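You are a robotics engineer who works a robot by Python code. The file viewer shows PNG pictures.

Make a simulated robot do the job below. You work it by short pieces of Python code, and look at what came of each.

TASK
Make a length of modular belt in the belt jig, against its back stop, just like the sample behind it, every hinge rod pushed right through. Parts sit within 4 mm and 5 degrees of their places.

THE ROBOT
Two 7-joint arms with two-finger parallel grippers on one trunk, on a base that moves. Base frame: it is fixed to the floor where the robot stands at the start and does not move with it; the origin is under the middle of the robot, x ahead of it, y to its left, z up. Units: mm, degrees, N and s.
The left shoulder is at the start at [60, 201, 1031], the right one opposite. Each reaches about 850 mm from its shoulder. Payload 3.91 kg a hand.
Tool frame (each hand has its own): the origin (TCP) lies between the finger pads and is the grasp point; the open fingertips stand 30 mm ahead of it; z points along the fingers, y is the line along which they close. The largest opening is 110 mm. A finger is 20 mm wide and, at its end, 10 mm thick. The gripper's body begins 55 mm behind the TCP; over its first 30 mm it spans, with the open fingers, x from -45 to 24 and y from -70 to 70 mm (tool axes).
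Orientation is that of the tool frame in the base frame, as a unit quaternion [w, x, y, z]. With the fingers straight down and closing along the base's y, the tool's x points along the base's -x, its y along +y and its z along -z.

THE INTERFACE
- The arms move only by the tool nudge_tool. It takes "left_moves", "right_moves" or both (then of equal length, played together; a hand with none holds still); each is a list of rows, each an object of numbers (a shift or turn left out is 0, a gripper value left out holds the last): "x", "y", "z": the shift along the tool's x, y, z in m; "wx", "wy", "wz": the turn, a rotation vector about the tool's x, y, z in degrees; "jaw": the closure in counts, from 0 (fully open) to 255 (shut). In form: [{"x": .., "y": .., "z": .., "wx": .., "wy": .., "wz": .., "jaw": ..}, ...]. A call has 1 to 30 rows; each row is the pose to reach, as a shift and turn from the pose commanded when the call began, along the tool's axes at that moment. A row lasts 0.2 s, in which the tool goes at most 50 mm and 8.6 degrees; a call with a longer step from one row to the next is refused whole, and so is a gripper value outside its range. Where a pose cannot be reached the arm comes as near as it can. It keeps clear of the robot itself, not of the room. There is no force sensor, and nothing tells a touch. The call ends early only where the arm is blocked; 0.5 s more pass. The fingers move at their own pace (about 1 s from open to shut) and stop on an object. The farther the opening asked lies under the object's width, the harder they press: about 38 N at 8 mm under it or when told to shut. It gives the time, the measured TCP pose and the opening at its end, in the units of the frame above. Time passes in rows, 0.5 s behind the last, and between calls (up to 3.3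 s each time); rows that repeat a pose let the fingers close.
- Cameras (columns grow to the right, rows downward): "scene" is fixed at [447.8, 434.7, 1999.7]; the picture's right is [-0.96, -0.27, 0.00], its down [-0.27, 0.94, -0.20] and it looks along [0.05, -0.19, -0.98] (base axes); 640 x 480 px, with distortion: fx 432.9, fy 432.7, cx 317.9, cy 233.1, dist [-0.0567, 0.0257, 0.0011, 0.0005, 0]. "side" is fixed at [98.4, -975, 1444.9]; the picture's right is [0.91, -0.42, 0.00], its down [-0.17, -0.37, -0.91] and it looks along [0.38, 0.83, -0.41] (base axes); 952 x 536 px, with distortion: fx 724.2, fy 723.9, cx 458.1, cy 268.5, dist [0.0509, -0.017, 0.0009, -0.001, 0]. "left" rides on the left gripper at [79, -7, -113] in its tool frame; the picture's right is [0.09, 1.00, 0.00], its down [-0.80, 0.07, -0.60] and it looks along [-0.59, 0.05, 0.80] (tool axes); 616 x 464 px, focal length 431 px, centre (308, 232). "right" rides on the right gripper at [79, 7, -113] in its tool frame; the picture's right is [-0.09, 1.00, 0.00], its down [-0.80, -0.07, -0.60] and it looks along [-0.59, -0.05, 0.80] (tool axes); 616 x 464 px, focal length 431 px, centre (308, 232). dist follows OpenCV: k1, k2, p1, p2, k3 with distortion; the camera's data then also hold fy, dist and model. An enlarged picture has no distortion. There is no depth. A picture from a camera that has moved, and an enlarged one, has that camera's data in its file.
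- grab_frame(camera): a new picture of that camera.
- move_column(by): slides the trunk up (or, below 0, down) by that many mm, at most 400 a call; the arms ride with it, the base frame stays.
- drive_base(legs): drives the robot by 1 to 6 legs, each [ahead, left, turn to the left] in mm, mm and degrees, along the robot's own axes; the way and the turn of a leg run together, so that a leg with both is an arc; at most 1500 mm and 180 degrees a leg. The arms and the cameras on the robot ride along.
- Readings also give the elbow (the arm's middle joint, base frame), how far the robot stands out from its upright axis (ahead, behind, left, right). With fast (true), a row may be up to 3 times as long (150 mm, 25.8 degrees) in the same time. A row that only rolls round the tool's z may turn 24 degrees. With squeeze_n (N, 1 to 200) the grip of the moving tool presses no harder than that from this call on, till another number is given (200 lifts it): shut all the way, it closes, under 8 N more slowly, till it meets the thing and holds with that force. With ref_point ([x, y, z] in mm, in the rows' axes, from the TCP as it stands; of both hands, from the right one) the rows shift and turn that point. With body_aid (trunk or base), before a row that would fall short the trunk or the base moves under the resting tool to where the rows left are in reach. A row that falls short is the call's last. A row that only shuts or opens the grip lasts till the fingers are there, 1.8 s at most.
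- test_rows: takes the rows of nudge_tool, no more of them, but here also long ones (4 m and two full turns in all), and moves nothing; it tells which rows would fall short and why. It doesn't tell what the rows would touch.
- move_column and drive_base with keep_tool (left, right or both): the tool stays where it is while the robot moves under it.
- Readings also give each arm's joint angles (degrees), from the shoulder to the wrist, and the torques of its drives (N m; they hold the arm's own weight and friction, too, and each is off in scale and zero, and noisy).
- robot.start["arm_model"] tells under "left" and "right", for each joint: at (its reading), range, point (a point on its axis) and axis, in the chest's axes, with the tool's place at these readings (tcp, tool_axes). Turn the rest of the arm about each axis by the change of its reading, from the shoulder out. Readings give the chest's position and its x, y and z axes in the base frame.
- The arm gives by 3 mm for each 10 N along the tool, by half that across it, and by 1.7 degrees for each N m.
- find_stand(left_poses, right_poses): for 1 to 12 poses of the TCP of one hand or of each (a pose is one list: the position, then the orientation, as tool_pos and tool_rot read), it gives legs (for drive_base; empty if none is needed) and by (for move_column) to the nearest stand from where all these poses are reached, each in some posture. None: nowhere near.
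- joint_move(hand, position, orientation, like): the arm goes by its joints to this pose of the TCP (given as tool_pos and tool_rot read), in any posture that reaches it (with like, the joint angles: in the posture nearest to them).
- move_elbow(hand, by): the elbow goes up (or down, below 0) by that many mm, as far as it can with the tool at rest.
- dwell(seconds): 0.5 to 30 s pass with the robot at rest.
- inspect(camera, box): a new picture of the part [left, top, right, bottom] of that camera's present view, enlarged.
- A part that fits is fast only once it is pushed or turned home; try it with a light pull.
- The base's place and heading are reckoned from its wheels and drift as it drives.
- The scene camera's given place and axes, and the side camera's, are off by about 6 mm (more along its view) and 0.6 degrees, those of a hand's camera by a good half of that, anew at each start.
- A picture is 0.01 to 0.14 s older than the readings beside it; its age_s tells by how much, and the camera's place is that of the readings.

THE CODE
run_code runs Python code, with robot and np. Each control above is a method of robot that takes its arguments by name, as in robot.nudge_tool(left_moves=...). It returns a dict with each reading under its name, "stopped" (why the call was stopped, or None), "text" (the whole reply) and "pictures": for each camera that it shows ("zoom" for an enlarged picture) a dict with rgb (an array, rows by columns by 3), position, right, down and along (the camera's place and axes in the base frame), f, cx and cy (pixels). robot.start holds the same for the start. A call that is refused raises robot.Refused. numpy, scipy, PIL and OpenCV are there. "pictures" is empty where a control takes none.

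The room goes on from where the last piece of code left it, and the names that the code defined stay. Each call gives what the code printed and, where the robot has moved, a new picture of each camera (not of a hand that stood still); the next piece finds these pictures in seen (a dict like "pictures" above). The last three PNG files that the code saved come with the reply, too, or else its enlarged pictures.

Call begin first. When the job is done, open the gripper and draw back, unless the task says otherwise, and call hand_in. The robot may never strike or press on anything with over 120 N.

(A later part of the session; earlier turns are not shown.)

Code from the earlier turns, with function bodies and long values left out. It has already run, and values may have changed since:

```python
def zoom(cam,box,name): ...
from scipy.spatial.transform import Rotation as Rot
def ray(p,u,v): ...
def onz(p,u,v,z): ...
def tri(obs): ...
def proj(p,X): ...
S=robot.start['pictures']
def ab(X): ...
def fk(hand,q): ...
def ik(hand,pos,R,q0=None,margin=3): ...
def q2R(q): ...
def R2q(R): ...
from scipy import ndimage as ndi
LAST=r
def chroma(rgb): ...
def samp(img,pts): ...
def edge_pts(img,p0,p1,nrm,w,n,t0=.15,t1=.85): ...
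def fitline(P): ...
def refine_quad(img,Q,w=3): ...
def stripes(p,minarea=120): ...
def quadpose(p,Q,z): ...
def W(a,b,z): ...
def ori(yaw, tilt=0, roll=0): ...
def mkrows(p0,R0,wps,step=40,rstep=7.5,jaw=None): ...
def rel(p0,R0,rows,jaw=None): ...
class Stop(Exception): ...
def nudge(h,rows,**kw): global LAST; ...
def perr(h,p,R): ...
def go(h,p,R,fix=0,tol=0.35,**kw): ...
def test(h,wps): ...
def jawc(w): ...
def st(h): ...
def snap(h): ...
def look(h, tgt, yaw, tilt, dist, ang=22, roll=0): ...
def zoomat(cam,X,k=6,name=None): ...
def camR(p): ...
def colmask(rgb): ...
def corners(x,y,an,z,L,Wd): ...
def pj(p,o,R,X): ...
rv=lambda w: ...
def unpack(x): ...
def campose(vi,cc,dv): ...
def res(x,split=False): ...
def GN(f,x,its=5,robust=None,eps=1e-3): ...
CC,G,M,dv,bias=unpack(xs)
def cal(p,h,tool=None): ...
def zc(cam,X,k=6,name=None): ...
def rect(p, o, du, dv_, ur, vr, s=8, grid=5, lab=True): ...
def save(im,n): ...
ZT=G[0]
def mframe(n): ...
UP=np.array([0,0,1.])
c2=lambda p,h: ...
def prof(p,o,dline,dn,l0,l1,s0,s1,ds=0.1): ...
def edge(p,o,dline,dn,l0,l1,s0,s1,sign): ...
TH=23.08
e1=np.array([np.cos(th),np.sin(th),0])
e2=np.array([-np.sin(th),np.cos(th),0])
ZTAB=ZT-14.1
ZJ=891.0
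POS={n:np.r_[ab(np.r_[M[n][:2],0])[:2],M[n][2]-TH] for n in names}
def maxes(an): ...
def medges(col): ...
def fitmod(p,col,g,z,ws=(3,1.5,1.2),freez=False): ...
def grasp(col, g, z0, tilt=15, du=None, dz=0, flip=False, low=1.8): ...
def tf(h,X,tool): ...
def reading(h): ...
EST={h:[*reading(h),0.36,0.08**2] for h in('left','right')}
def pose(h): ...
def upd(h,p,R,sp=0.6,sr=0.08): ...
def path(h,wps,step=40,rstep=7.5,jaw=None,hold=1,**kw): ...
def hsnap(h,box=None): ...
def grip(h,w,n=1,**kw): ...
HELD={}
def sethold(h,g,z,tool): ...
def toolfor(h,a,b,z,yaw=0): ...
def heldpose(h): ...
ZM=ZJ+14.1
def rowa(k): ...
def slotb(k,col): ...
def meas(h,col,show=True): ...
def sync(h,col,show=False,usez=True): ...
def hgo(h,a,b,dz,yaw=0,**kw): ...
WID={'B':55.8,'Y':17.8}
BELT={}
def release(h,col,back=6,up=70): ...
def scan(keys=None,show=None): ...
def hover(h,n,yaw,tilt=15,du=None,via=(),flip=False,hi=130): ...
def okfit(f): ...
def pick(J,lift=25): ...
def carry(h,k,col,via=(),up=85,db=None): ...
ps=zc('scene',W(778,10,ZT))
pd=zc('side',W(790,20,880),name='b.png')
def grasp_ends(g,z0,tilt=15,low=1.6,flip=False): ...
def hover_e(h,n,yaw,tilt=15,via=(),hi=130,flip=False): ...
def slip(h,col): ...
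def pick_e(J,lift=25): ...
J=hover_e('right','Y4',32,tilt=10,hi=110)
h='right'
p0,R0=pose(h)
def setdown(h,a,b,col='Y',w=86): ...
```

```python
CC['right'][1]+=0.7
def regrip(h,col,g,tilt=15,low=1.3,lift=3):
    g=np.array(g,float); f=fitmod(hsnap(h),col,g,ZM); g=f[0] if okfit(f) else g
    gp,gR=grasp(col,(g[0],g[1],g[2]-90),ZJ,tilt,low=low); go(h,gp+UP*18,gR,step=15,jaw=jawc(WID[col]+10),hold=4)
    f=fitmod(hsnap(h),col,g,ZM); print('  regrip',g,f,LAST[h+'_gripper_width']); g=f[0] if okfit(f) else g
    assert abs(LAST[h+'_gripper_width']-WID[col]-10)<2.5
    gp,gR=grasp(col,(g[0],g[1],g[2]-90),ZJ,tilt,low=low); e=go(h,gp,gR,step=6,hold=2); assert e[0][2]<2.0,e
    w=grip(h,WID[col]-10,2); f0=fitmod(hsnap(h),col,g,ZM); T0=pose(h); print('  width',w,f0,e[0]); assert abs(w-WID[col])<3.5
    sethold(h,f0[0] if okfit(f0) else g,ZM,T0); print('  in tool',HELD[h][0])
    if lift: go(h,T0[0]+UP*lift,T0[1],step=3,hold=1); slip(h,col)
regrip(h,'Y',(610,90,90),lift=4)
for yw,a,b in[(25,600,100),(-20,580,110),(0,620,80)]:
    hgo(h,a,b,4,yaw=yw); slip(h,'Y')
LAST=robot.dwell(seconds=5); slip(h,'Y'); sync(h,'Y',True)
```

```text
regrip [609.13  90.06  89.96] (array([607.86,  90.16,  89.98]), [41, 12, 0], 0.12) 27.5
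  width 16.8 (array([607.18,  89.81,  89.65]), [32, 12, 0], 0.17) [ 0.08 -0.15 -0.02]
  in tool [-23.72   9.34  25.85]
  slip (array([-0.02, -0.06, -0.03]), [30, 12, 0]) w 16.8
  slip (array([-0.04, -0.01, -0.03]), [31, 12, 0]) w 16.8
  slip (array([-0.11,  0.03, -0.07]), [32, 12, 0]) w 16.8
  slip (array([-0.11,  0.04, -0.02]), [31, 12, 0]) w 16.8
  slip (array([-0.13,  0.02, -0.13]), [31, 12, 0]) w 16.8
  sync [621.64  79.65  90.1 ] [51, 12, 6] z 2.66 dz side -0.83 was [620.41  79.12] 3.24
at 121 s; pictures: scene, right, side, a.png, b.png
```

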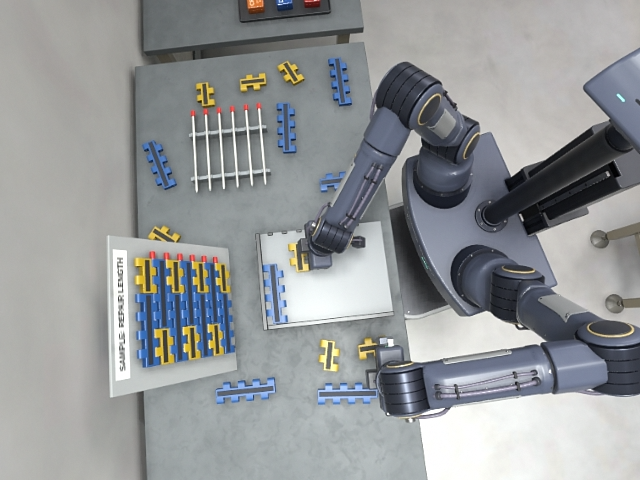

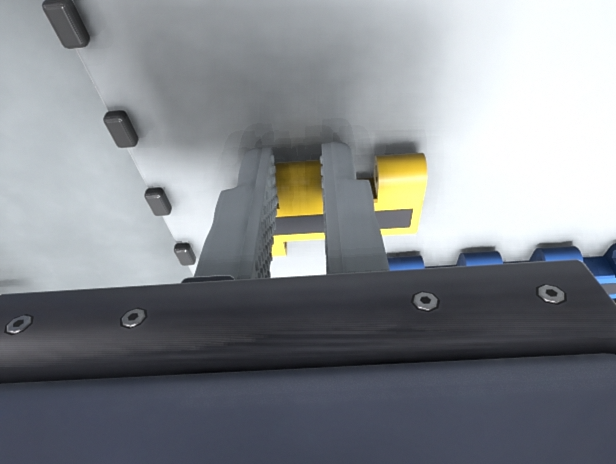

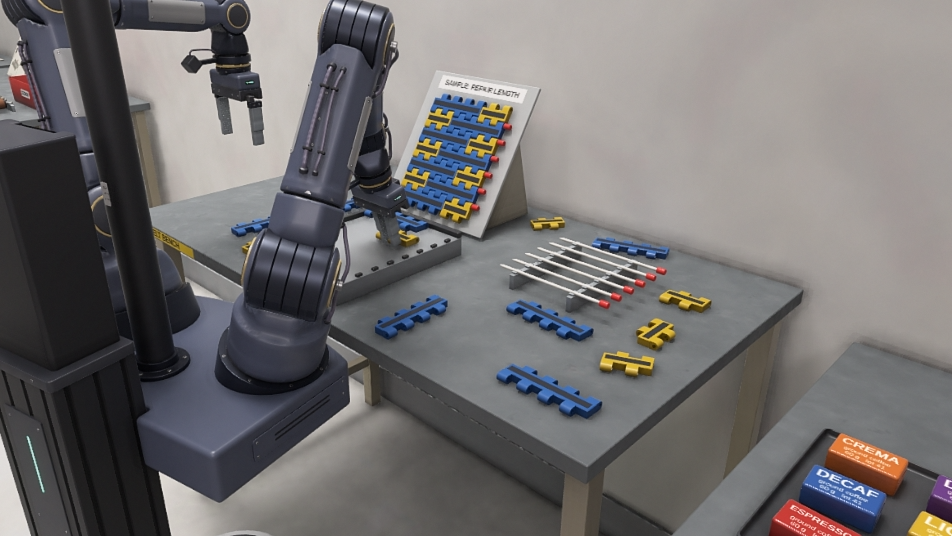

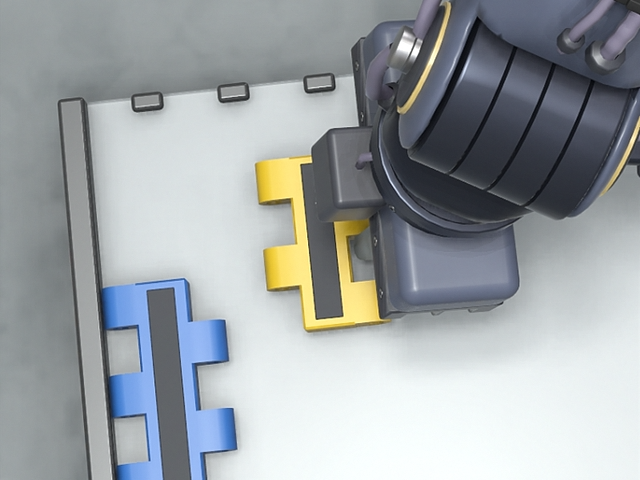

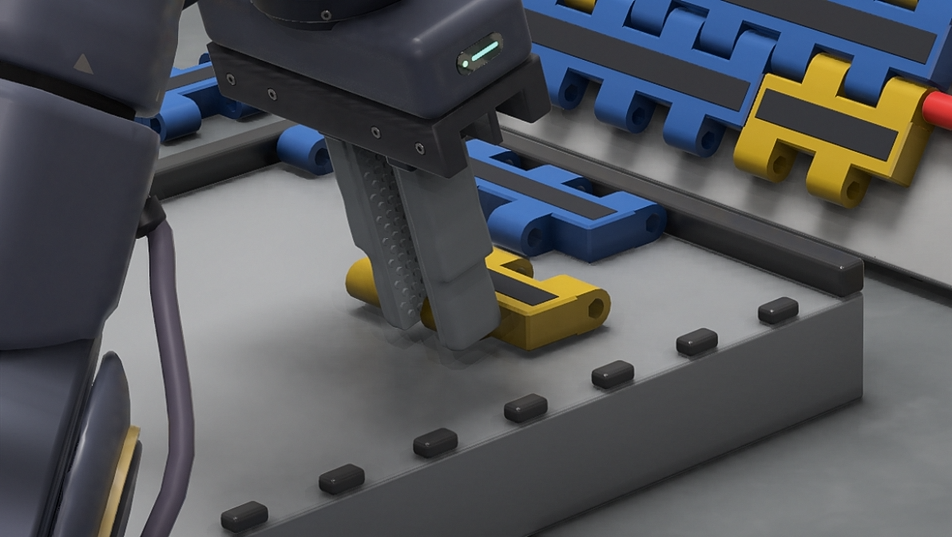

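```python
def isleft(k,col): return slotb(k,col)>127
def off(k,col): return BELT[(k,col)][1]-slotb(k,col)
def lateral(k,col):
    lo,hi=-3,3; other='B' if col=='Y' else 'Y'
    if isleft(k,col): hi=1.7
    else:
        lo=-1.7
        if (k,other) in BELT: hi=min(hi,off(k,other)+1.2)
    if k>1:
        for c in(['B'] if col=='Y' else ['B','Y']):
            lo=max(lo,off(k-1,c)-1.2); hi=min(hi,off(k-1,c)+1.2)
    o=(lo+hi)/2 if (k>1 or not isleft(k,col)) else 0
    print('  lateral range',round(lo,2),round(hi,2)); return slotb(k,col)+o
def insert(h,k,col,push=0.5):
    b=lateral(k,col); left=isleft(k,col)
    a=rowa(k) if k==1 else min(BELT[(k-1,c)][0] for c in(['B'] if col=='Y' else ['B','Y']))-38
    a0=a-(18.5 if left else 27)
    def mv(aa,bb,dz,**kw):
        hgo(h,aa,bb,dz,**kw); g=sync(h,col)
        if g is None: X,yw=heldpose(h); g=np.array([X[0],X[1],yw+90])
        return g
    X,yw=heldpose(h); bs=b+(-3.5 if left else 3.5)
    mv(a0-1,bs,2.5,step=15,hold=2)
    for att in range(3):
        for i in range(3):
            g=mv(a0,b,1.2,step=3,hold=2)
            if abs(g[1]-b)<0.45 and abs(g[2]-90)<0.45: break
        good=True
        for aa in([a-10.5] if left else [a-19.5,a-10.5]):
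            g=mv(aa,b,1.0,step=3,hold=2)
            if g[0]<aa-1.5 or abs(g[2]-90)>1.5: good=False; print('  lagging, back off'); break
        if good: break
    else: raise Stop('no mesh')
    g=mv(a-1.5,b,0.7,step=3.5,hold=2)
    if g[0]<a-3.2: hgo(h,a0,b,1.2,step=5); raise Stop('lag at the end')
    g=mv(a+push,b,-0.2,step=2,hold=2); return g
insert(h,1,'Y'); release(h,'Y'); scan([(1,'B'),(1,'Y')],show=(650,127))
```

```text
lateral range -1.7 0.92
  sync [665.08  54.59  90.11] [53, 12, 1] z 2.82 dz side -0.06 was [664.15  54.04] 2.86
  sync [665.47  50.31  90.1 ] [53, 12, 1] z 1.67 dz side 0.44 was [665.45  50.37] 1.36
  sync [674.12  50.86  90.11] [53, 12, 0] z 1.58 dz side 0.2 was [673.25  50.55] 1.44
  sync [681.58  50.17  90.18] [52, 12, 0] z 1.01 dz side -0.5 was [679.57  49.85] 1.36
  sync [692.6   50.67  90.82] [53, 12, 0] z 0.41 dz side -0.38 was [691.17  50.64] 0.68
  sync [692.66  50.55  89.74] [52, 12, 0] z 0.22 dz side -0.24 was [691.56  50.93] 0.38
(1, 'B') (array([-0.13, -0.28, -0.  ]), [140, 12, 12])
(1, 'Y') (array([-0.37, -0.17, -0.41]), [60, 12, 12])
at 131 s; pictures: scene, right, side, a.png
```

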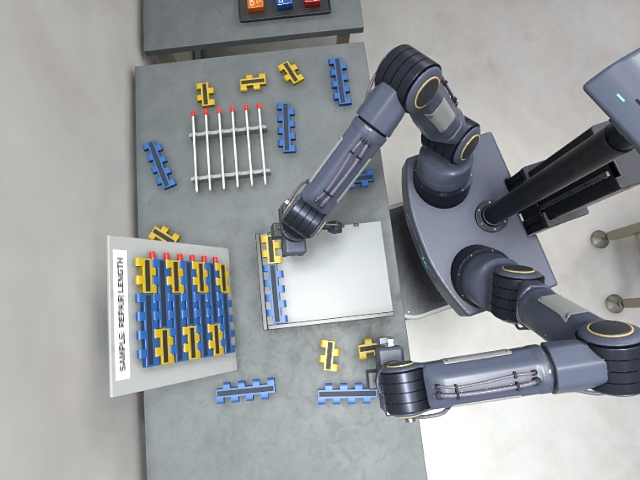

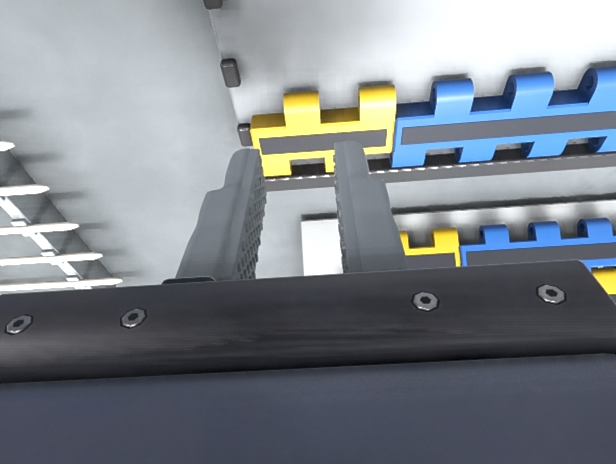

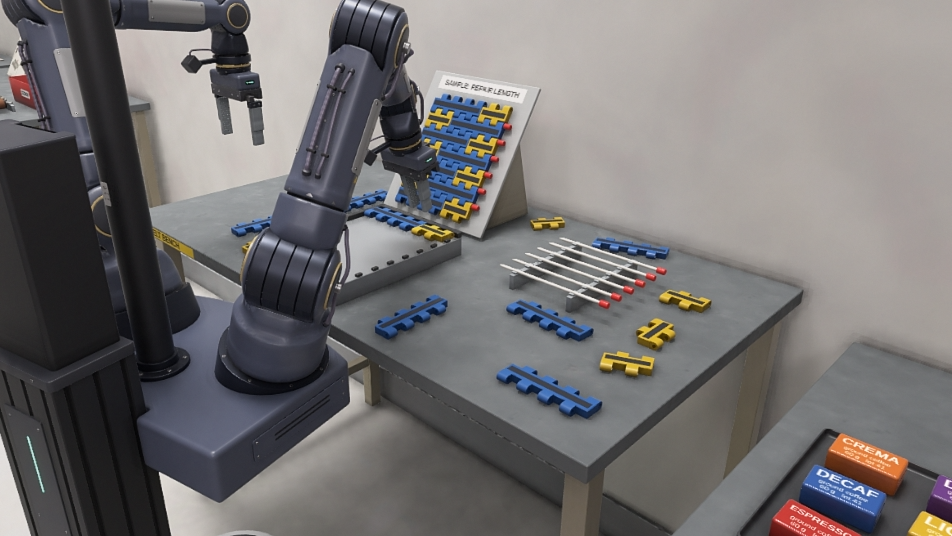

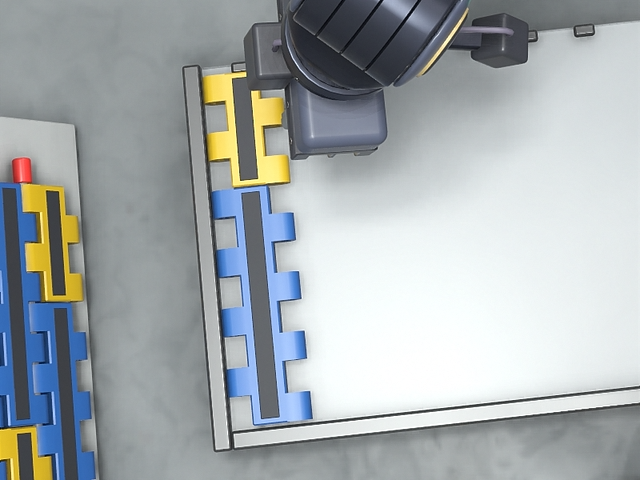

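```python
def mv(h,col,aa,bb,dz,gain=0.6,**kw):
    tp,tR=toolfor(h,aa,bb,ZM+dz); go(h,tp,tR,**kw); g=sync(h,col)
    if g is None: X,yw=heldpose(h); return np.array([X[0],X[1],yw+90])
    E=EST[h]; E[0]=tp+gain*(E[0]-tp); E[1]=Rot.from_rotvec(gain*Rot.from_matrix(E[1]@tR.T).as_rotvec()).as_matrix()@tR
    return g
def insert(h,k,col,push=0.6):
    b=lateral(k,col); left=isleft(k,col)
    a=min(BELT[(k-1,c)][0] for c in(['B'] if col=='Y' else ['B','Y']))-38
    a0=a-(18.5 if left else 27); bs=b+(-3.5 if left else 3.5)
    mv(h,col,a0-1,bs,2.5,gain=0.9,step=12,hold=2)
    for att in range(3):
        for i in range(3):
            g=mv(h,col,a0,b,1.2,step=3,hold=2)
            if abs(g[1]-b)<0.5 and abs(g[2]-90)<0.5: break
        good=True
        for aa in([a-10.5] if left else [a-19.5,a-10.5]):
            g=mv(h,col,aa,b,1.0,step=3,hold=2)
            if g[0]<aa-1.7 or abs(g[2]-90)>1.5: good=False; print('  lagging, back off'); break
        if good: break
    else: raise Stop('no mesh')
    g=mv(h,col,a-1.5,b,0.7,step=3.5,hold=2)
    if g[0]<a-3.4: hgo(h,a0,b,1.2,step=5); raise Stop('lag at the end')
    g=mv(h,col,a+push,b,-0.2,step=2,hold=2); return g
JR_=hover('right','B2',0,via=[(W(600,0,1010),ori(0,15))])
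JL=hover_e('left','Y6',-12,tilt=15)
```

```text
right abz [ 593.26 -290.04  915.55] w 65.9 q [7.9, 13.0, -23.3, 114.9, -16.1, 28.9, -3.6] elbow [ 321.89 -262.17 1337.2 ] chest z 1031.8
B2 [ 623.12 -303.46   86.52] (array([ 623.41, -303.48,   86.56]), [97, 11, 12], 0.22)
left abz [565.55 337.13 915.23] w 86.0 q [-7.4, 28.4, -9.9, 104.1, -15.1, 34.4, -16.0] elbow [ 272.99  351.63 1313.6 ] chest z 1031.8
Y6 [572.44 335.49  77.97] (array([571.51, 335.56,  77.93]), [64, 12, 12], 0.13)
at 138 s; pictures: scene, right, left, side
```

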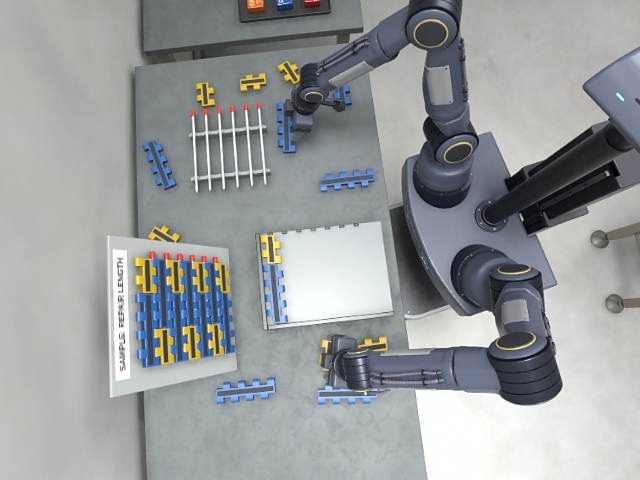

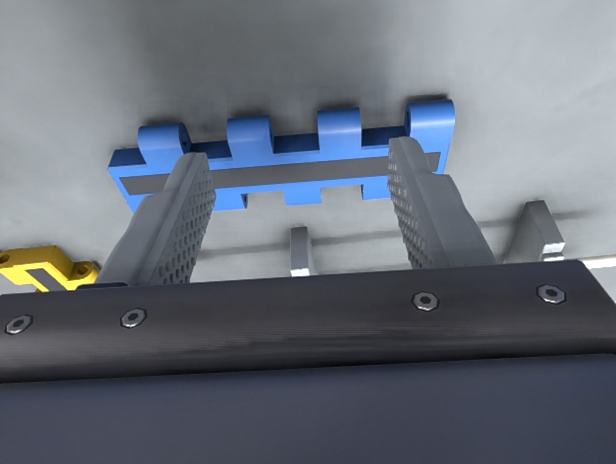

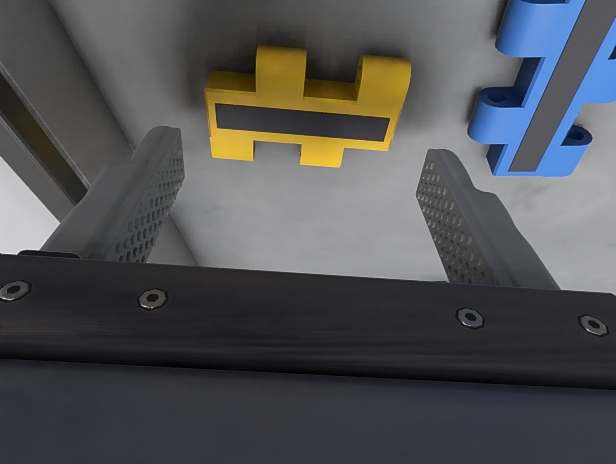

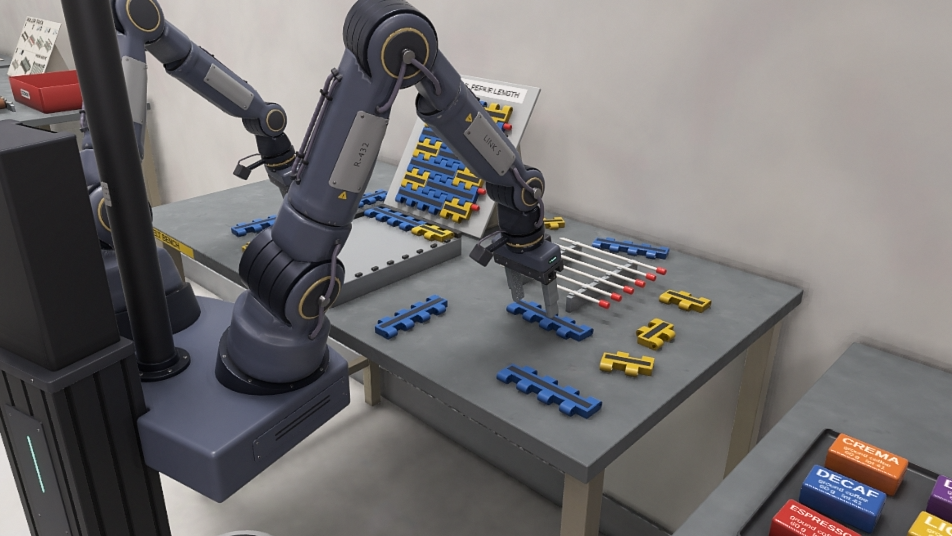

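```python
h='left'; pick_e(JL); p0,R0=pose(h); go(h,p0+UP*45,R0,step=15,hold=0)
def held_ok(h,w): assert abs(LAST[h+'_gripper_width']-w)<3.5,('lost',LAST[h+'_gripper_width'])
hgo(h,rowa(2)-45,175,30,step=20,rstep=4); slip(h,'Y'); held_ok(h,74.8)
setdown(h,rowa(2)-45,175); regrip(h,'Y',(rowa(2)-45,175,90))
mv(h,'Y',rowa(2)-21,198,2.5,step=10,hold=2); sync(h,'Y',True); print(reading('right')[0]-pose('right')[0])
```

```text
down err [ 0.2  -0.03 -0.22]
  width 73.9 (array([570.57, 336.13,  78.1 ]), [64, 12, 12], 0.06)
  slip (array([0.03, 0.12, 0.05]), [64, 12, 12]) w 73.9
  slip (array([-0.  ,  0.14, -0.08]), [64, 12, 12]) w 73.9
  no scene fit (array([611.33, 175.02,  90.17]), [14, 0, 0], 0.01) [609.52 175.01 910.57]
  regrip [610.7  175.44  90.18] (array([611.58, 177.13,  90.13]), [33, 4, 0], 0.13) 27.9
  width 16.4 (array([610.7 , 175.26,  89.76]), [23, 12, 0], 0.07) [-0.25  0.11 -0.07]
  in tool [-25.14   9.47  26.33]
  slip (array([-0.01,  0.  ,  0.11]), [23, 12, 0]) w 16.4
  sync [635.77 198.53  90.26] [46, 12, 12] z 1.89 dz side -0.5 was [633.92 198.37] 2.24
  sync [635.76 198.53  90.28] [46, 12, 12] z 1.79 dz side -0.49 was [635.07 198.32] 2.13
[ 0.22  0.94 -0.22]
at 156 s; pictures: scene, left, side, a.png, b.png
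```

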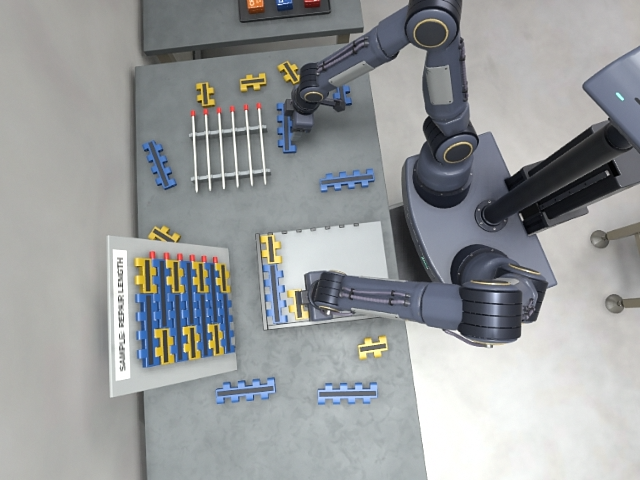

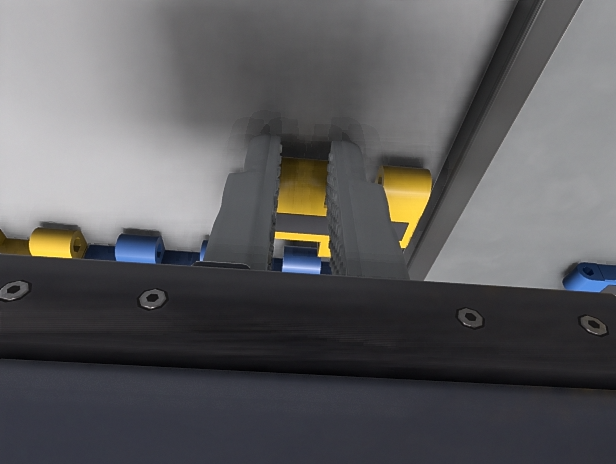

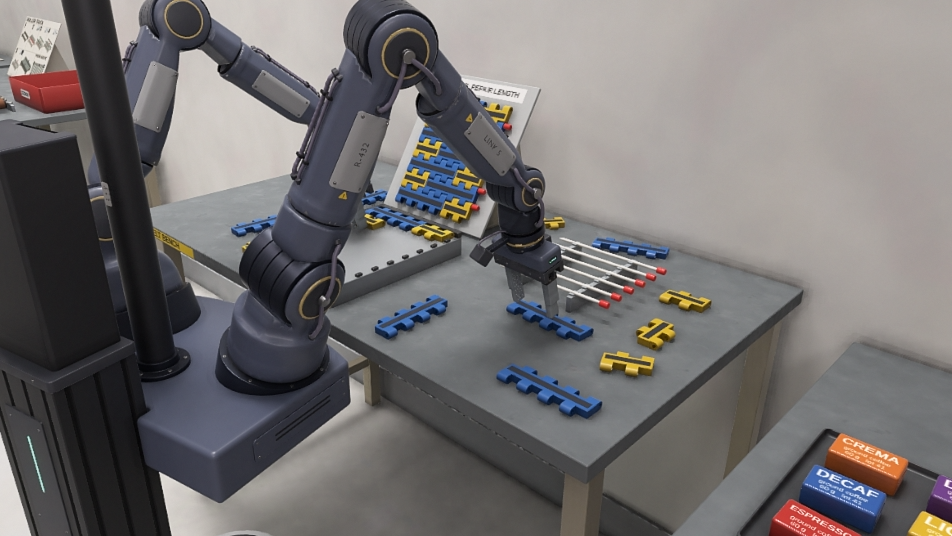

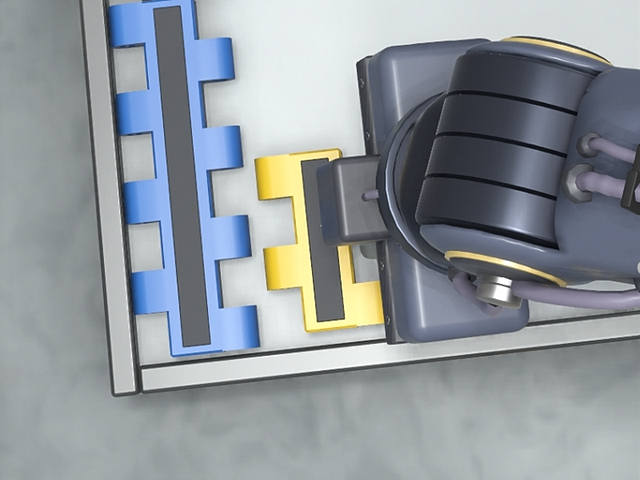

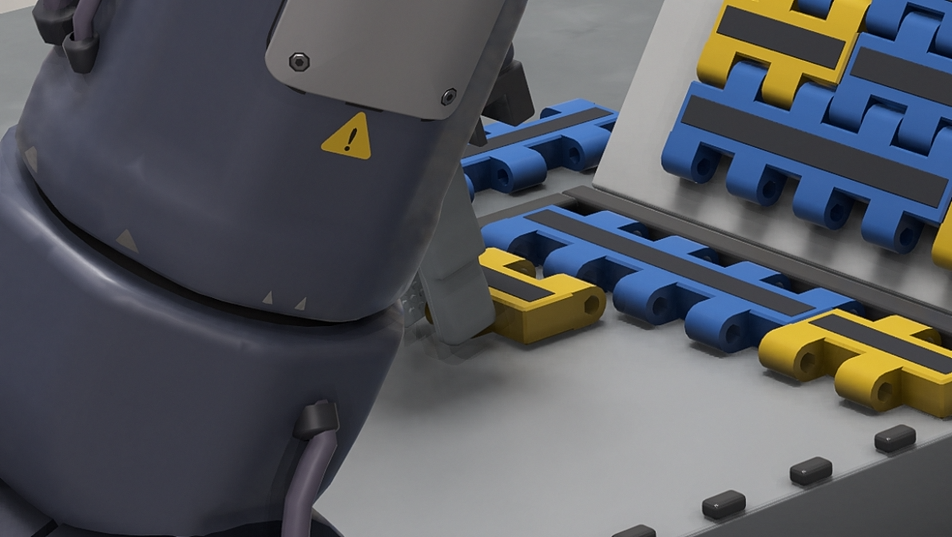

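```python
insert(h,2,'Y'); release(h,'Y'); 
LPARK=(W(540,400,1030),ori(0,10)); go('left',*LPARK); scan([(1,'B'),(1,'Y'),(2,'Y')],show=(650,127))
```

```text
lateral range -1.48 0.92
  sync [635.76 198.96  89.75] [47, 12, 12] z 2.77 dz side 0.08 was [635.33 198.9 ] 2.71
  sync [636.24 203.04  90.26] [47, 12, 12] z 1.2 dz side -0.26 was [635.75 202.81] 1.38
  sync [644.47 203.47  90.33] [46, 12, 12] z 0.79 dz side -0.26 was [643.68 202.96] 0.98
  sync [652.99 203.04  89.8 ] [46, 12, 12] z 0.42 dz side -0.15 was [651.28 203.28] 0.53
  sync [655.21 201.93  89.84] [46, 12, 12] z 0.14 dz side 0.25 was [654.92 202.33] -0.04
(1, 'B') (array([-0.22, -0.26, -0.09]), [140, 12, 12])
(1, 'Y') (array([-0.38, -0.17, -0.43]), [64, 12, 12])
(2, 'Y') (array([ 0.29, -0.9 , -0.09]), [64, 12, 12])
at 165 s; pictures: scene, left, side, a.png
```

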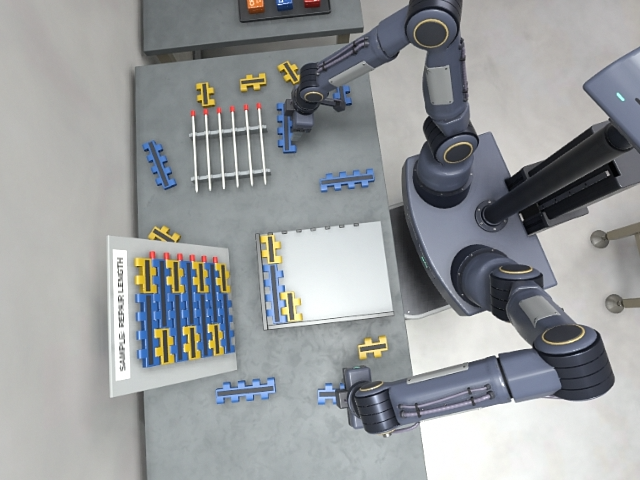

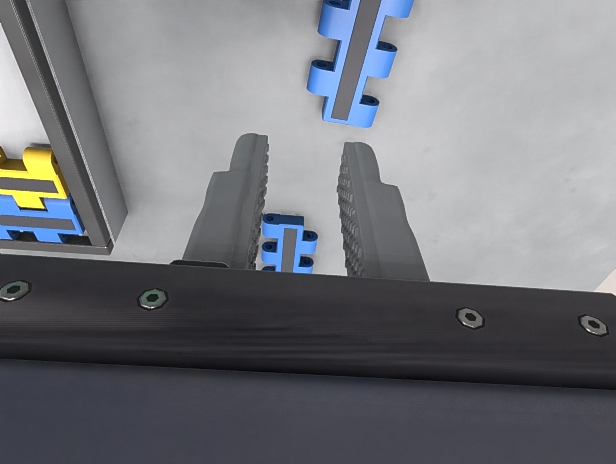

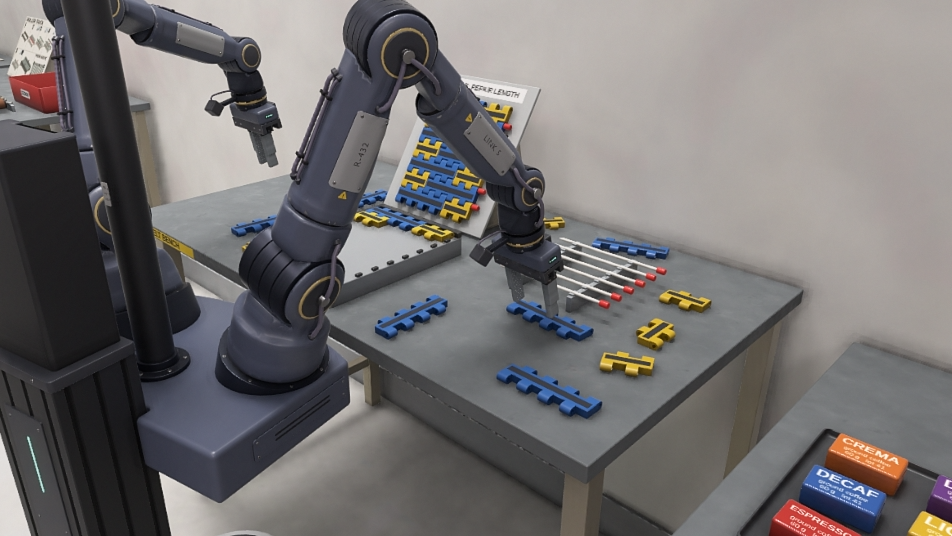

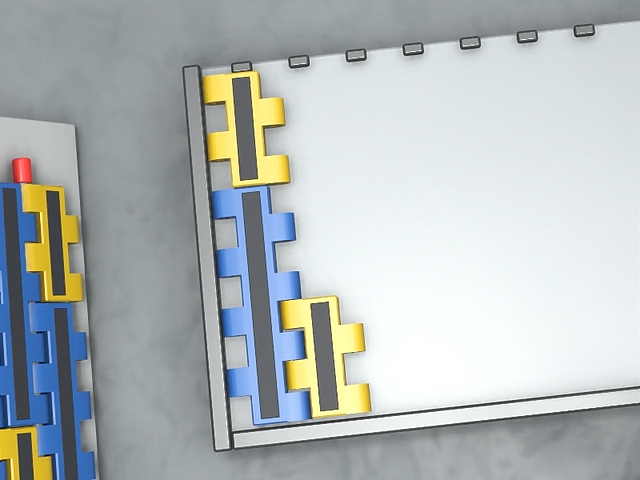

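```python
def carry(h,k,col,via=(),up=45):
    b=slotb(k,col); left=isleft(k,col)
    p0,R0=pose(h); tp,tR=toolfor(h,rowa(k)-(21 if left else 29),b+(-4 if left else 4),ZM+28)
    wps=[(p0+UP*up,R0)]+list(via)+[(tp,tR)]
    t=test(h,wps+[(tp-UP*28,tR)])
    if 'every row' not in t: print(t); raise Stop(t)
    path(h,wps[:1],step=15,hold=0); held_ok(h,WID[col]); path(h,wps[1:],step=25,rstep=4.5,hold=1); held_ok(h,WID[col]); slip(h,col)
    go(h,tp-UP*19,tR,step=10,hold=2); sync(h,col); st(h)
h='right'; pick(JR_); carry(h,2,'B',via=[toolfor(h,600,-150,ZM+30)]); sync(h,'B',True)
```

```text
down err [ 0.23  0.09 -0.  ] [-0.05  0.05  0.05]
  width 54.7 (array([ 621.79, -302.75,   86.61]), [80, 12, 12], 0.09)
  lifted slip (array([-0.  ,  0.04, -0.06]), [80, 12, 12]) 54.7
  slip (array([-0.05, -0.3 ,  0.46]), [79, 12, 12]) w 54.7
  sync [625.85  93.23  90.14] [121, 12, 12] z 8.58 dz side -0.25 was [625.9   93.13] 8.75
right abz [597.11 102.53 932.95] w 54.7 q [-35.2, 39.5, -7.8, 98.4, -31.7, 45.0, 61.9] elbow [ 389.98  -94.98 1316.9 ] chest z 1031.1
  sync [625.85  93.22  90.14] [121, 12, 12] z 8.52 dz side -0.07 was [625.85  93.23] 8.58
at 176 s; pictures: scene, right, side, a.png, b.png
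```

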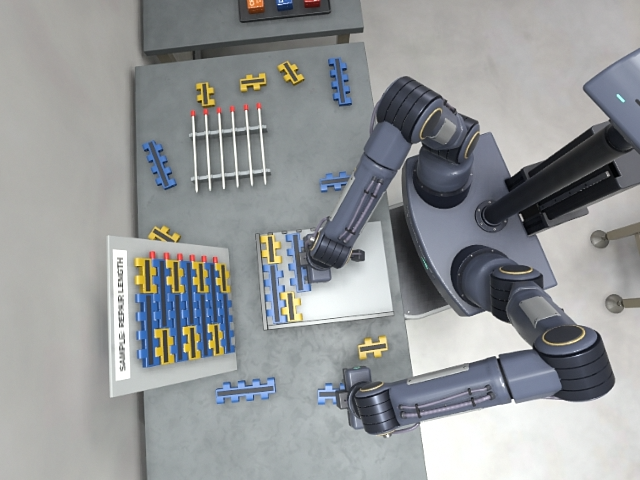

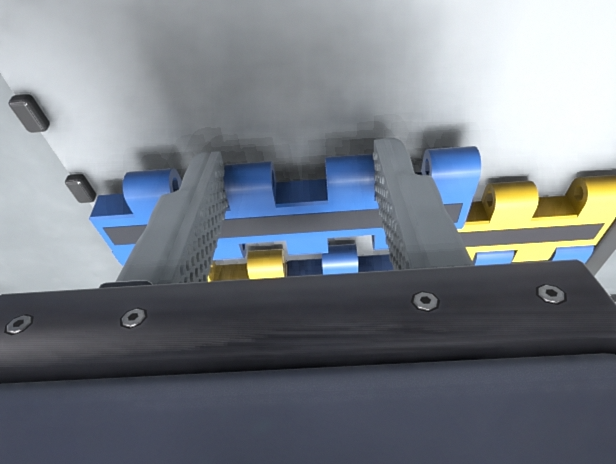

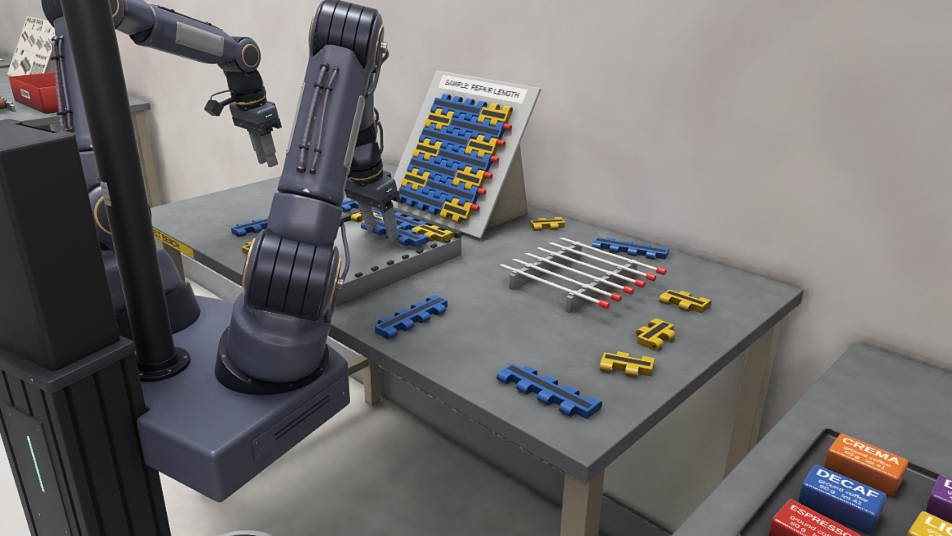

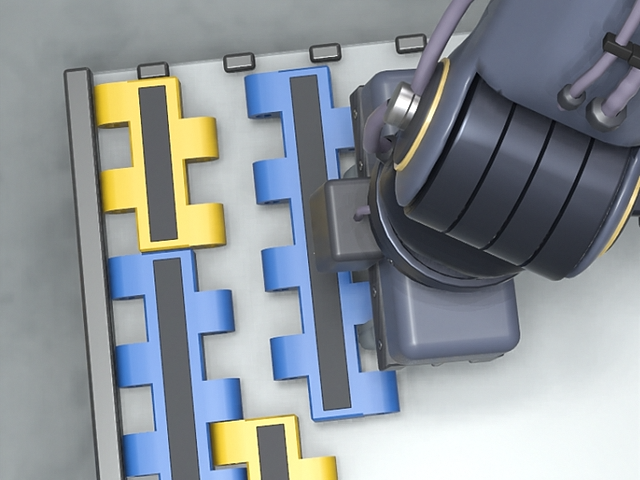

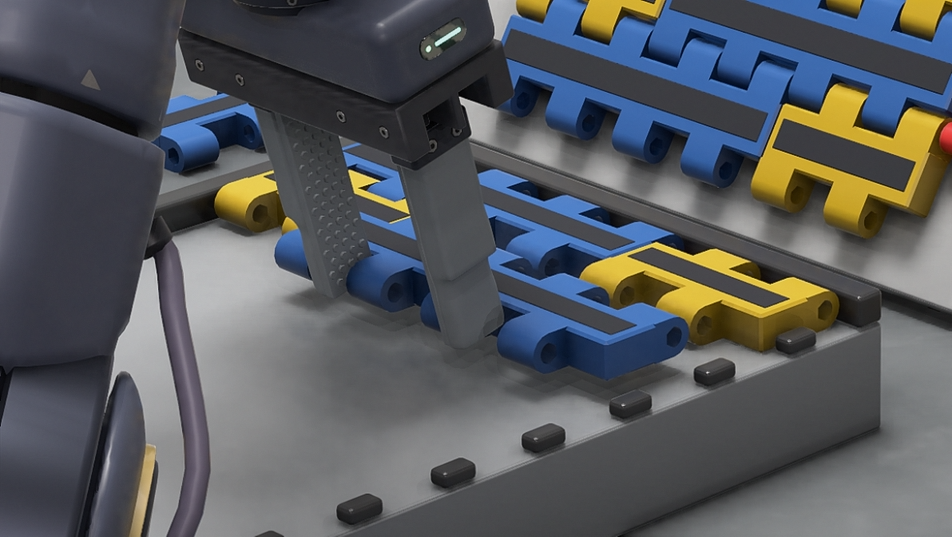

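```python
insert(h,2,'B'); release(h,'B'); go(h,W(600,-150,1010),ori(0,10)); scan(list(BELT)+[(2,'B')],show=(650,127))
pd=zc('side',W(674,14,898),name='b.png'); save(rect(pd,W(0,13.4,0),e1,UP,(645,725),(885,915),s=12,grid=2.5),'c.png')
```

```text
lateral range -1.37 0.3
  sync [627.87  91.84  89.62] [120, 12, 12] z 2.92 dz side 0.33 was [627.02  91.93] 2.69
  sync [627.01  88.64  90.15] [121, 12, 12] z 1.04 dz side 0.03 was [627.14  88.75] 1.03
  sync [635.31  88.15  90.16] [121, 12, 12] z 1.35 dz side 0.23 was [635.11  88.56] 1.19
  sync [643.64  88.45  90.16] [121, 12, 12] z 0.86 dz side 0.04 was [643.87  88.64] 0.83
  sync [653.24  88.57  90.15] [121, 12, 12] z 0.72 dz side 0.25 was [652.93  88.44] 0.54
  sync [655.02  88.87  89.79] [121, 12, 12] z 0.0 dz side 0.22 was [655.23  88.67] -0.15
(1, 'B') (array([-0.13, -0.25,  0.  ]), [140, 12, 12])
(1, 'Y') (array([-0.17, -0.17,  0.01]), [64, 12, 12])
(2, 'Y') (array([ 0.31, -0.44, -0.07]), [64, 12, 12])
(2, 'B') (array([ 0.24, -0.51, -0.  ]), [140, 12, 12])
at 188 s; pictures: scene, right, side, a.png, b.png, c.png
```

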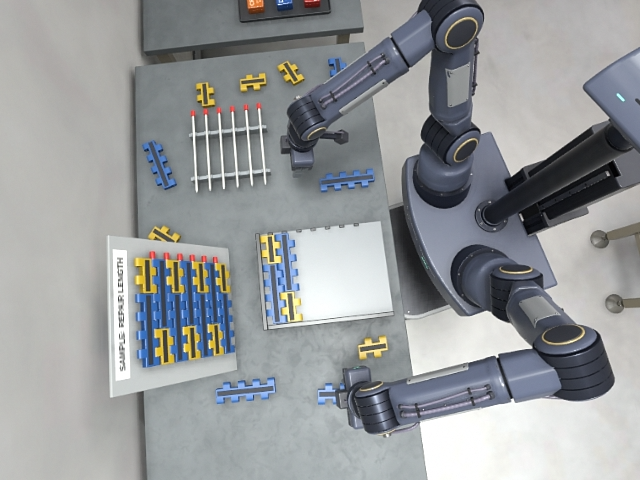

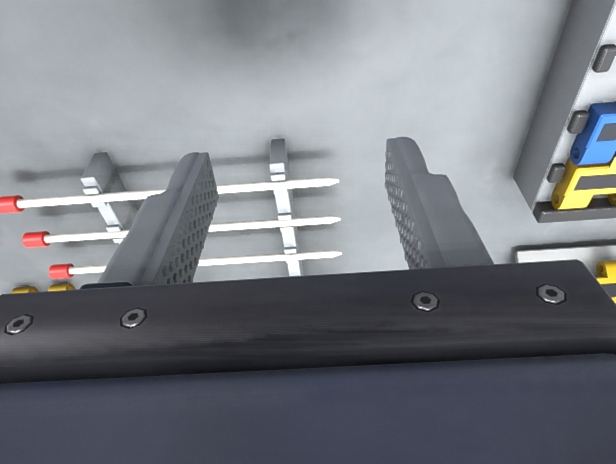

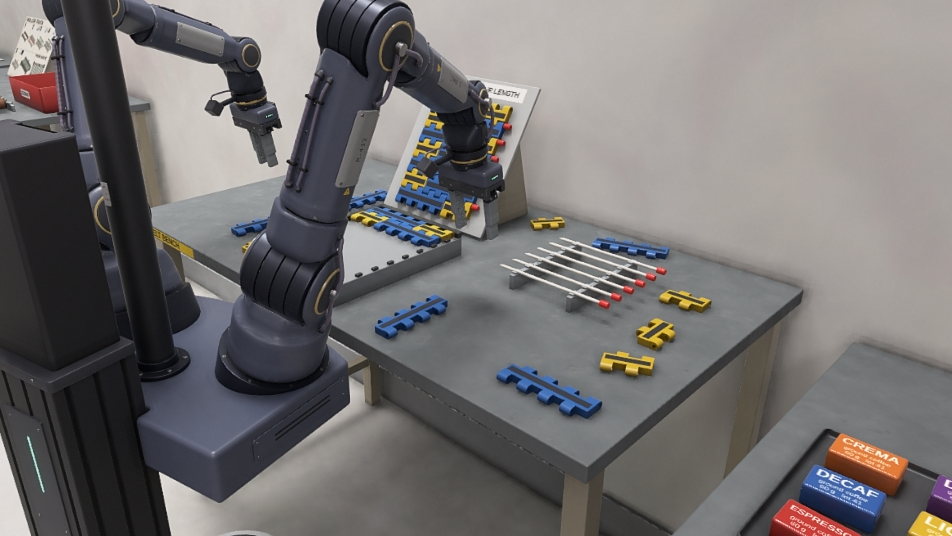

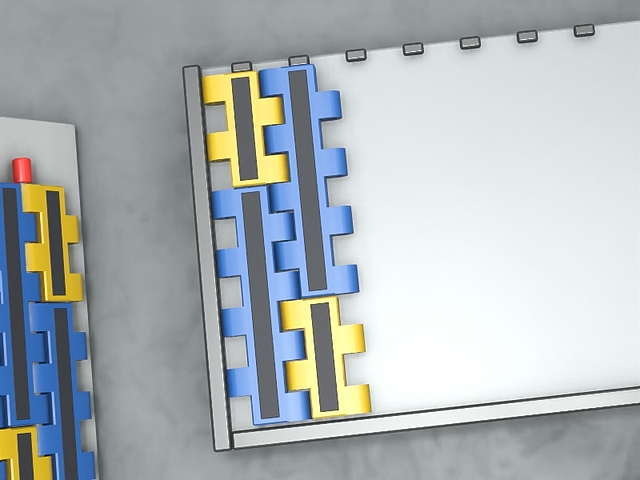

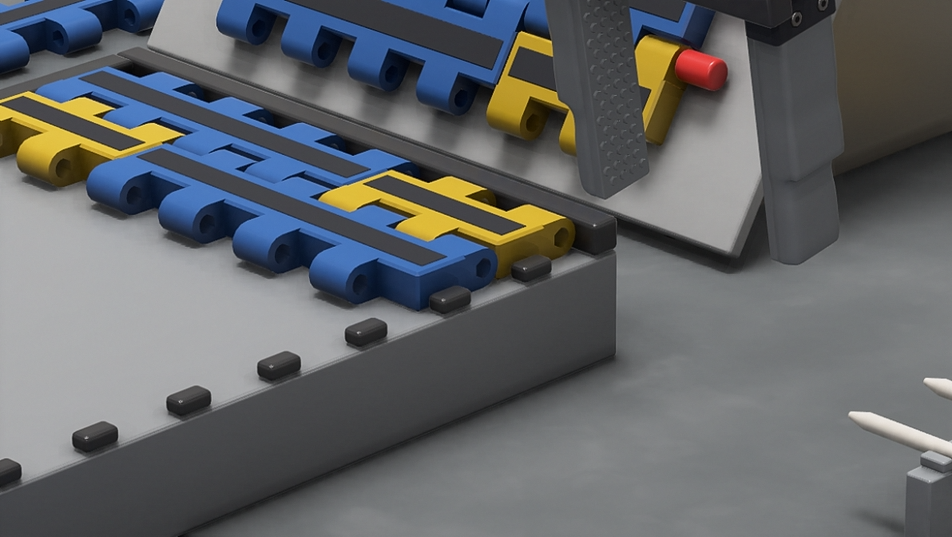

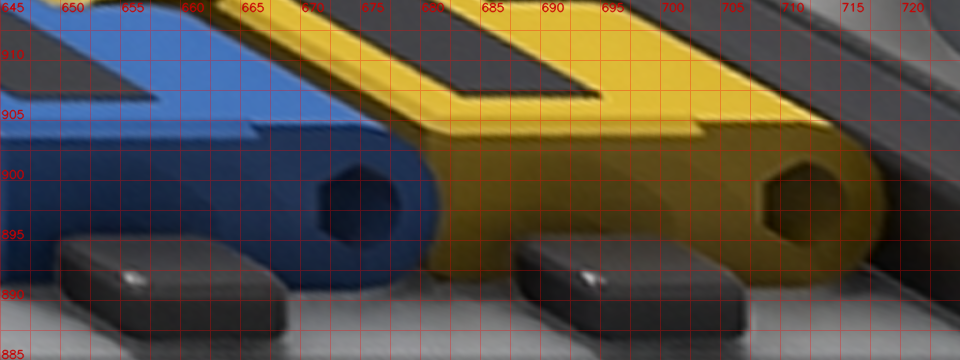

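```python
def rodoffs(p,X0,X1,w=4,n=30):
    # centre line of the white rod in picture p: returns planes (point, normal) through the camera
    gimg=p['rgb'].astype(np.float32).min(2); d=(X1-X0)/np.linalg.norm(X1-X0); out=[]; Hh,Ww=gimg.shape
    s=np.arange(-w-5,w+5.01,0.1)
    for t in np.linspace(0,1,n):
        X=X0+(X1-X0)*t; nn=np.cross(d,X-p['position']); nn/=np.linalg.norm(nn)
        uv=proj(p,(X+s[None,:,None]*nn+np.array([-1,0,1.])[:,None,None]*d).reshape(-1,3)).reshape(3,-1,2)
        if uv.min()<1 or uv[...,0].max()>Ww-2 or uv[...,1].max()>Hh-2: continue
        pr=samp(gimg,uv).mean(0); gr=ndi.gaussian_filter1d(pr,2,order=1,mode='nearest')
        sc=np.minimum(gr[:-60],-gr[60:])+0.3*(gr[:-60]-gr[60:]); k=np.argmax(sc)
        if k<6 or k+66>=len(s): continue
        k1=k-6+np.argmax(gr[k-6:k+7]); k2=k+54+np.argmin(gr[k+54:k+67])
        if min(gr[k1],-gr[k2])<1.2 or abs((k2-k1)*0.1-6)>0.9 or pr[k+20:k+40].mean()<150: continue
        out.append((X,nn,(s[k1]+s[k2])/2,(k2-k1)*0.1))
    return out
def fitrod(ps,a,z,b0,b1,sa=0,sz=0,w=4,verbose=True):
    # line: a+sa*(b-b0), z+sz*(b-b0)
    x=np.array([a,z,sa,sz],float)
    for it in range(2):
        O=[(i,)+o for i,p in enumerate(ps) for o in rodoffs(p,W(x[0],b0,x[1]),W(x[0]+x[2]*(b1-b0),b1,x[1]+x[3]*(b1-b0)),w if it==0 else 2)]
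        if len(O)<6: return None
        A=np.array([[nn@e1,nn[2],(nn@e1)*(X@e2-b0),nn[2]*(X@e2-b0)] for i,X,nn,o,wd in O]); y=np.array([o[3] for o in O]); wt=np.ones(len(y))
        for j in range(8):
            dx=np.linalg.solve((A*wt[:,None]).T@A+np.diag([1e-2,1e-2,30,30]),(A*wt[:,None]).T@y); e=y-A@dx; wt=1/(1+(e/0.25)**2)
        x+=dx
    cnt=[int(sum((o[0]==i)and abs(ee)<.4 for o,ee in zip(O,e))) for i in range(len(ps))]
    if verbose: print('  rod a %.2f z %.2f yaw %.2f pitch %.2f'%(x[0],x[1],np.degrees(x[2]),np.degrees(x[3])),cnt,'dia',[round(float(np.median([o[4] for o in O if o[0]==i] or [0])),2) for i in range(len(ps))])
    return x,cnt
def redspan(p,a,z,b0,b1):
    bs=np.arange(b0,b1,0.1); r=p['rgb'].astype(np.float32); red=r[...,0]-np.maximum(r[...,1],r[...,2]); v=0
    for da in(-5,5): v=v+samp(red,proj(p,W(a+da,0,z)+bs[:,None]*e2))/2
    m=v>max(40,0.5*v.max())
    return (round(bs[m].min(),1),round(bs[m].max(),1)) if m.any() else None
RODS=[]
for i in range(6):
    a=694.2+38*i; ps=[zc('scene',W(a,-250,882)),zc('side',W(a,-250,882))]
    x,c=fitrod(ps,a,882,-250,-185); x,c=fitrod(ps,x[0],x[1],-250,-345,verbose=False); hs=redspan(zc('scene',W(a,-365,882)),x[0],x[1],-395,-340); print(i,x,c,hs); RODS.append((x[0],x[1],hs))
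ps=zc('scene',W(674,127,ZM)); save(rect(ps,W(0,0,ZM),-e2,e1,(-180,-70),(635,720),s=9,grid=0),'a.png')
```

```text
rod a 693.91 z 884.27 yaw 0.02 pitch -0.45 [30, 26] dia [5.8, 6.0]
0 [693.87 884.34  -0.     0.01] [30, 13] (np.float64(-374.5), np.float64(-357.6))
  rod a 730.73 z 884.25 yaw 0.06 pitch -0.46 [30, 26] dia [5.8, 6.0]
1 [730.87 883.14   0.    -0.01] [30, 14] (np.float64(-375.3), np.float64(-358.3))
  rod a 769.98 z 884.31 yaw 0.06 pitch -0.50 [30, 21] dia [5.8, 6.0]
2 [769.36 888.12  -0.01   0.05] [30, 9] (np.float64(-372.6), np.float64(-355.9))
  rod a 807.90 z 884.35 yaw 0.12 pitch -0.51 [30, 26] dia [5.8, 6.0]
3 [807.42 886.59  -0.01   0.03] [30, 17] (np.float64(-373.4), np.float64(-356.7))
  rod a 846.01 z 884.25 yaw 0.13 pitch -0.42 [30, 20] dia [5.8, 5.9]
4 [846.17 883.52   0.    -0.01] [30, 12] (np.float64(-375.1), np.float64(-358.2))
  rod a 882.85 z 884.33 yaw 0.08 pitch -0.16 [30, 12] dia [5.8, 5.3]
5 [882.24 886.59  -0.01   0.04] [30, 7] (np.float64(-373.5), np.float64(-356.6))
at 188 s; pictures: a.png
```

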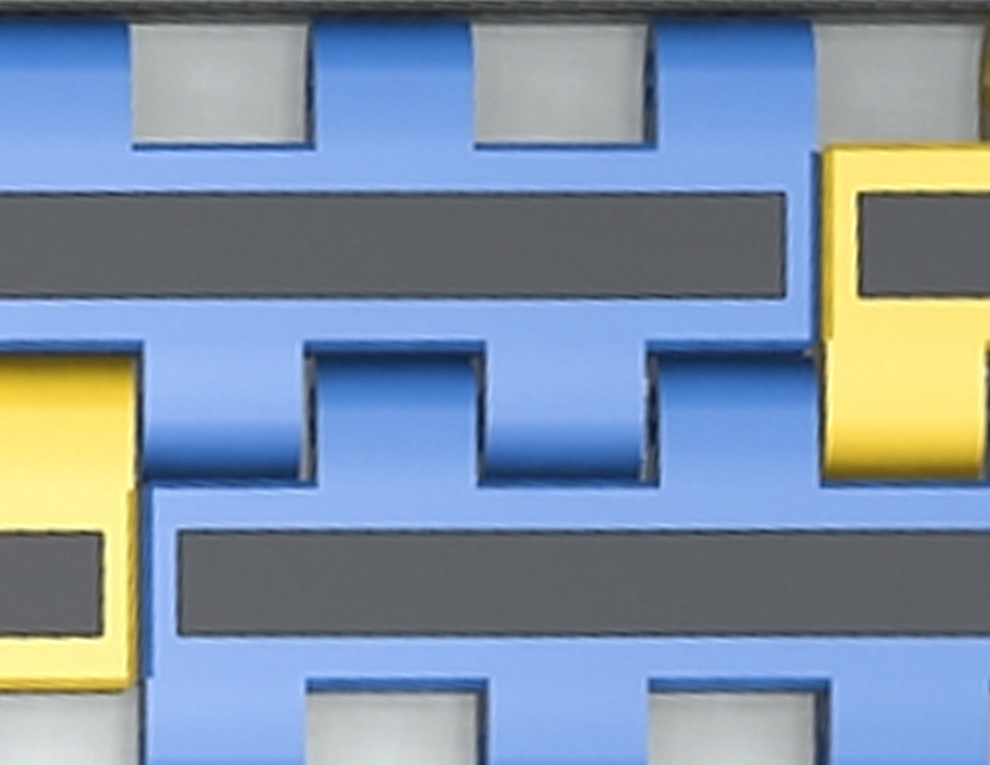

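```python
RA=[693.9,730.7,770.0,807.9,846.0,882.9]; RZ=883.9; RTIP=-131.5; GB=-252
def rodpose(a,b,z,roll=0,yaw=0,pitch=0):
    # the rod's axis passes 24 mm ahead of the TCP; roll>0 leans the hand toward the robot
    R=rv(UP*yaw)@rv(e1*pitch)@rv(-e2*roll)@ori(90,0); return W(a,b,z)-R[:,2]*24,R
def rodhover(i,roll=0,via=()):
    h='right'; gp,gR=rodpose(RA[i],GB,RZ,roll); wps=list(via)+[(gp-gR[:,2]*70,gR)]
    t=test(h,wps+[(gp,gR)])
    if 'every row' not in t: print(t); raise Stop(t)
    path(h,wps,jaw=jawc(22),hold=0); go(h,gp-gR[:,2]*20,gR,step=20,hold=2); hsnap(h); e=go(h,gp,gR,step=8,hold=2); st(h); print(e)
    return gp,gR
print(ab(rodpose(700,0,900,12)[1][:,2]))
gp,gR=rodhover(1); zc('side',gp,name='a.png')
```

```text
[ 0.21  0.   -0.98]
right abz [ 730.04 -251.87  908.  ] w 21.8 q [17.5, 38.7, -1.3, 73.5, -20.4, 62.6, -87.7] elbow [ 451.19 -262.81 1255.1 ] chest z 1030.4
(array([-0.66,  0.13,  0.1 ]), array([ 0.06, -0.11, -0.04]))
at 193 s; pictures: scene, right, side, a.png
```

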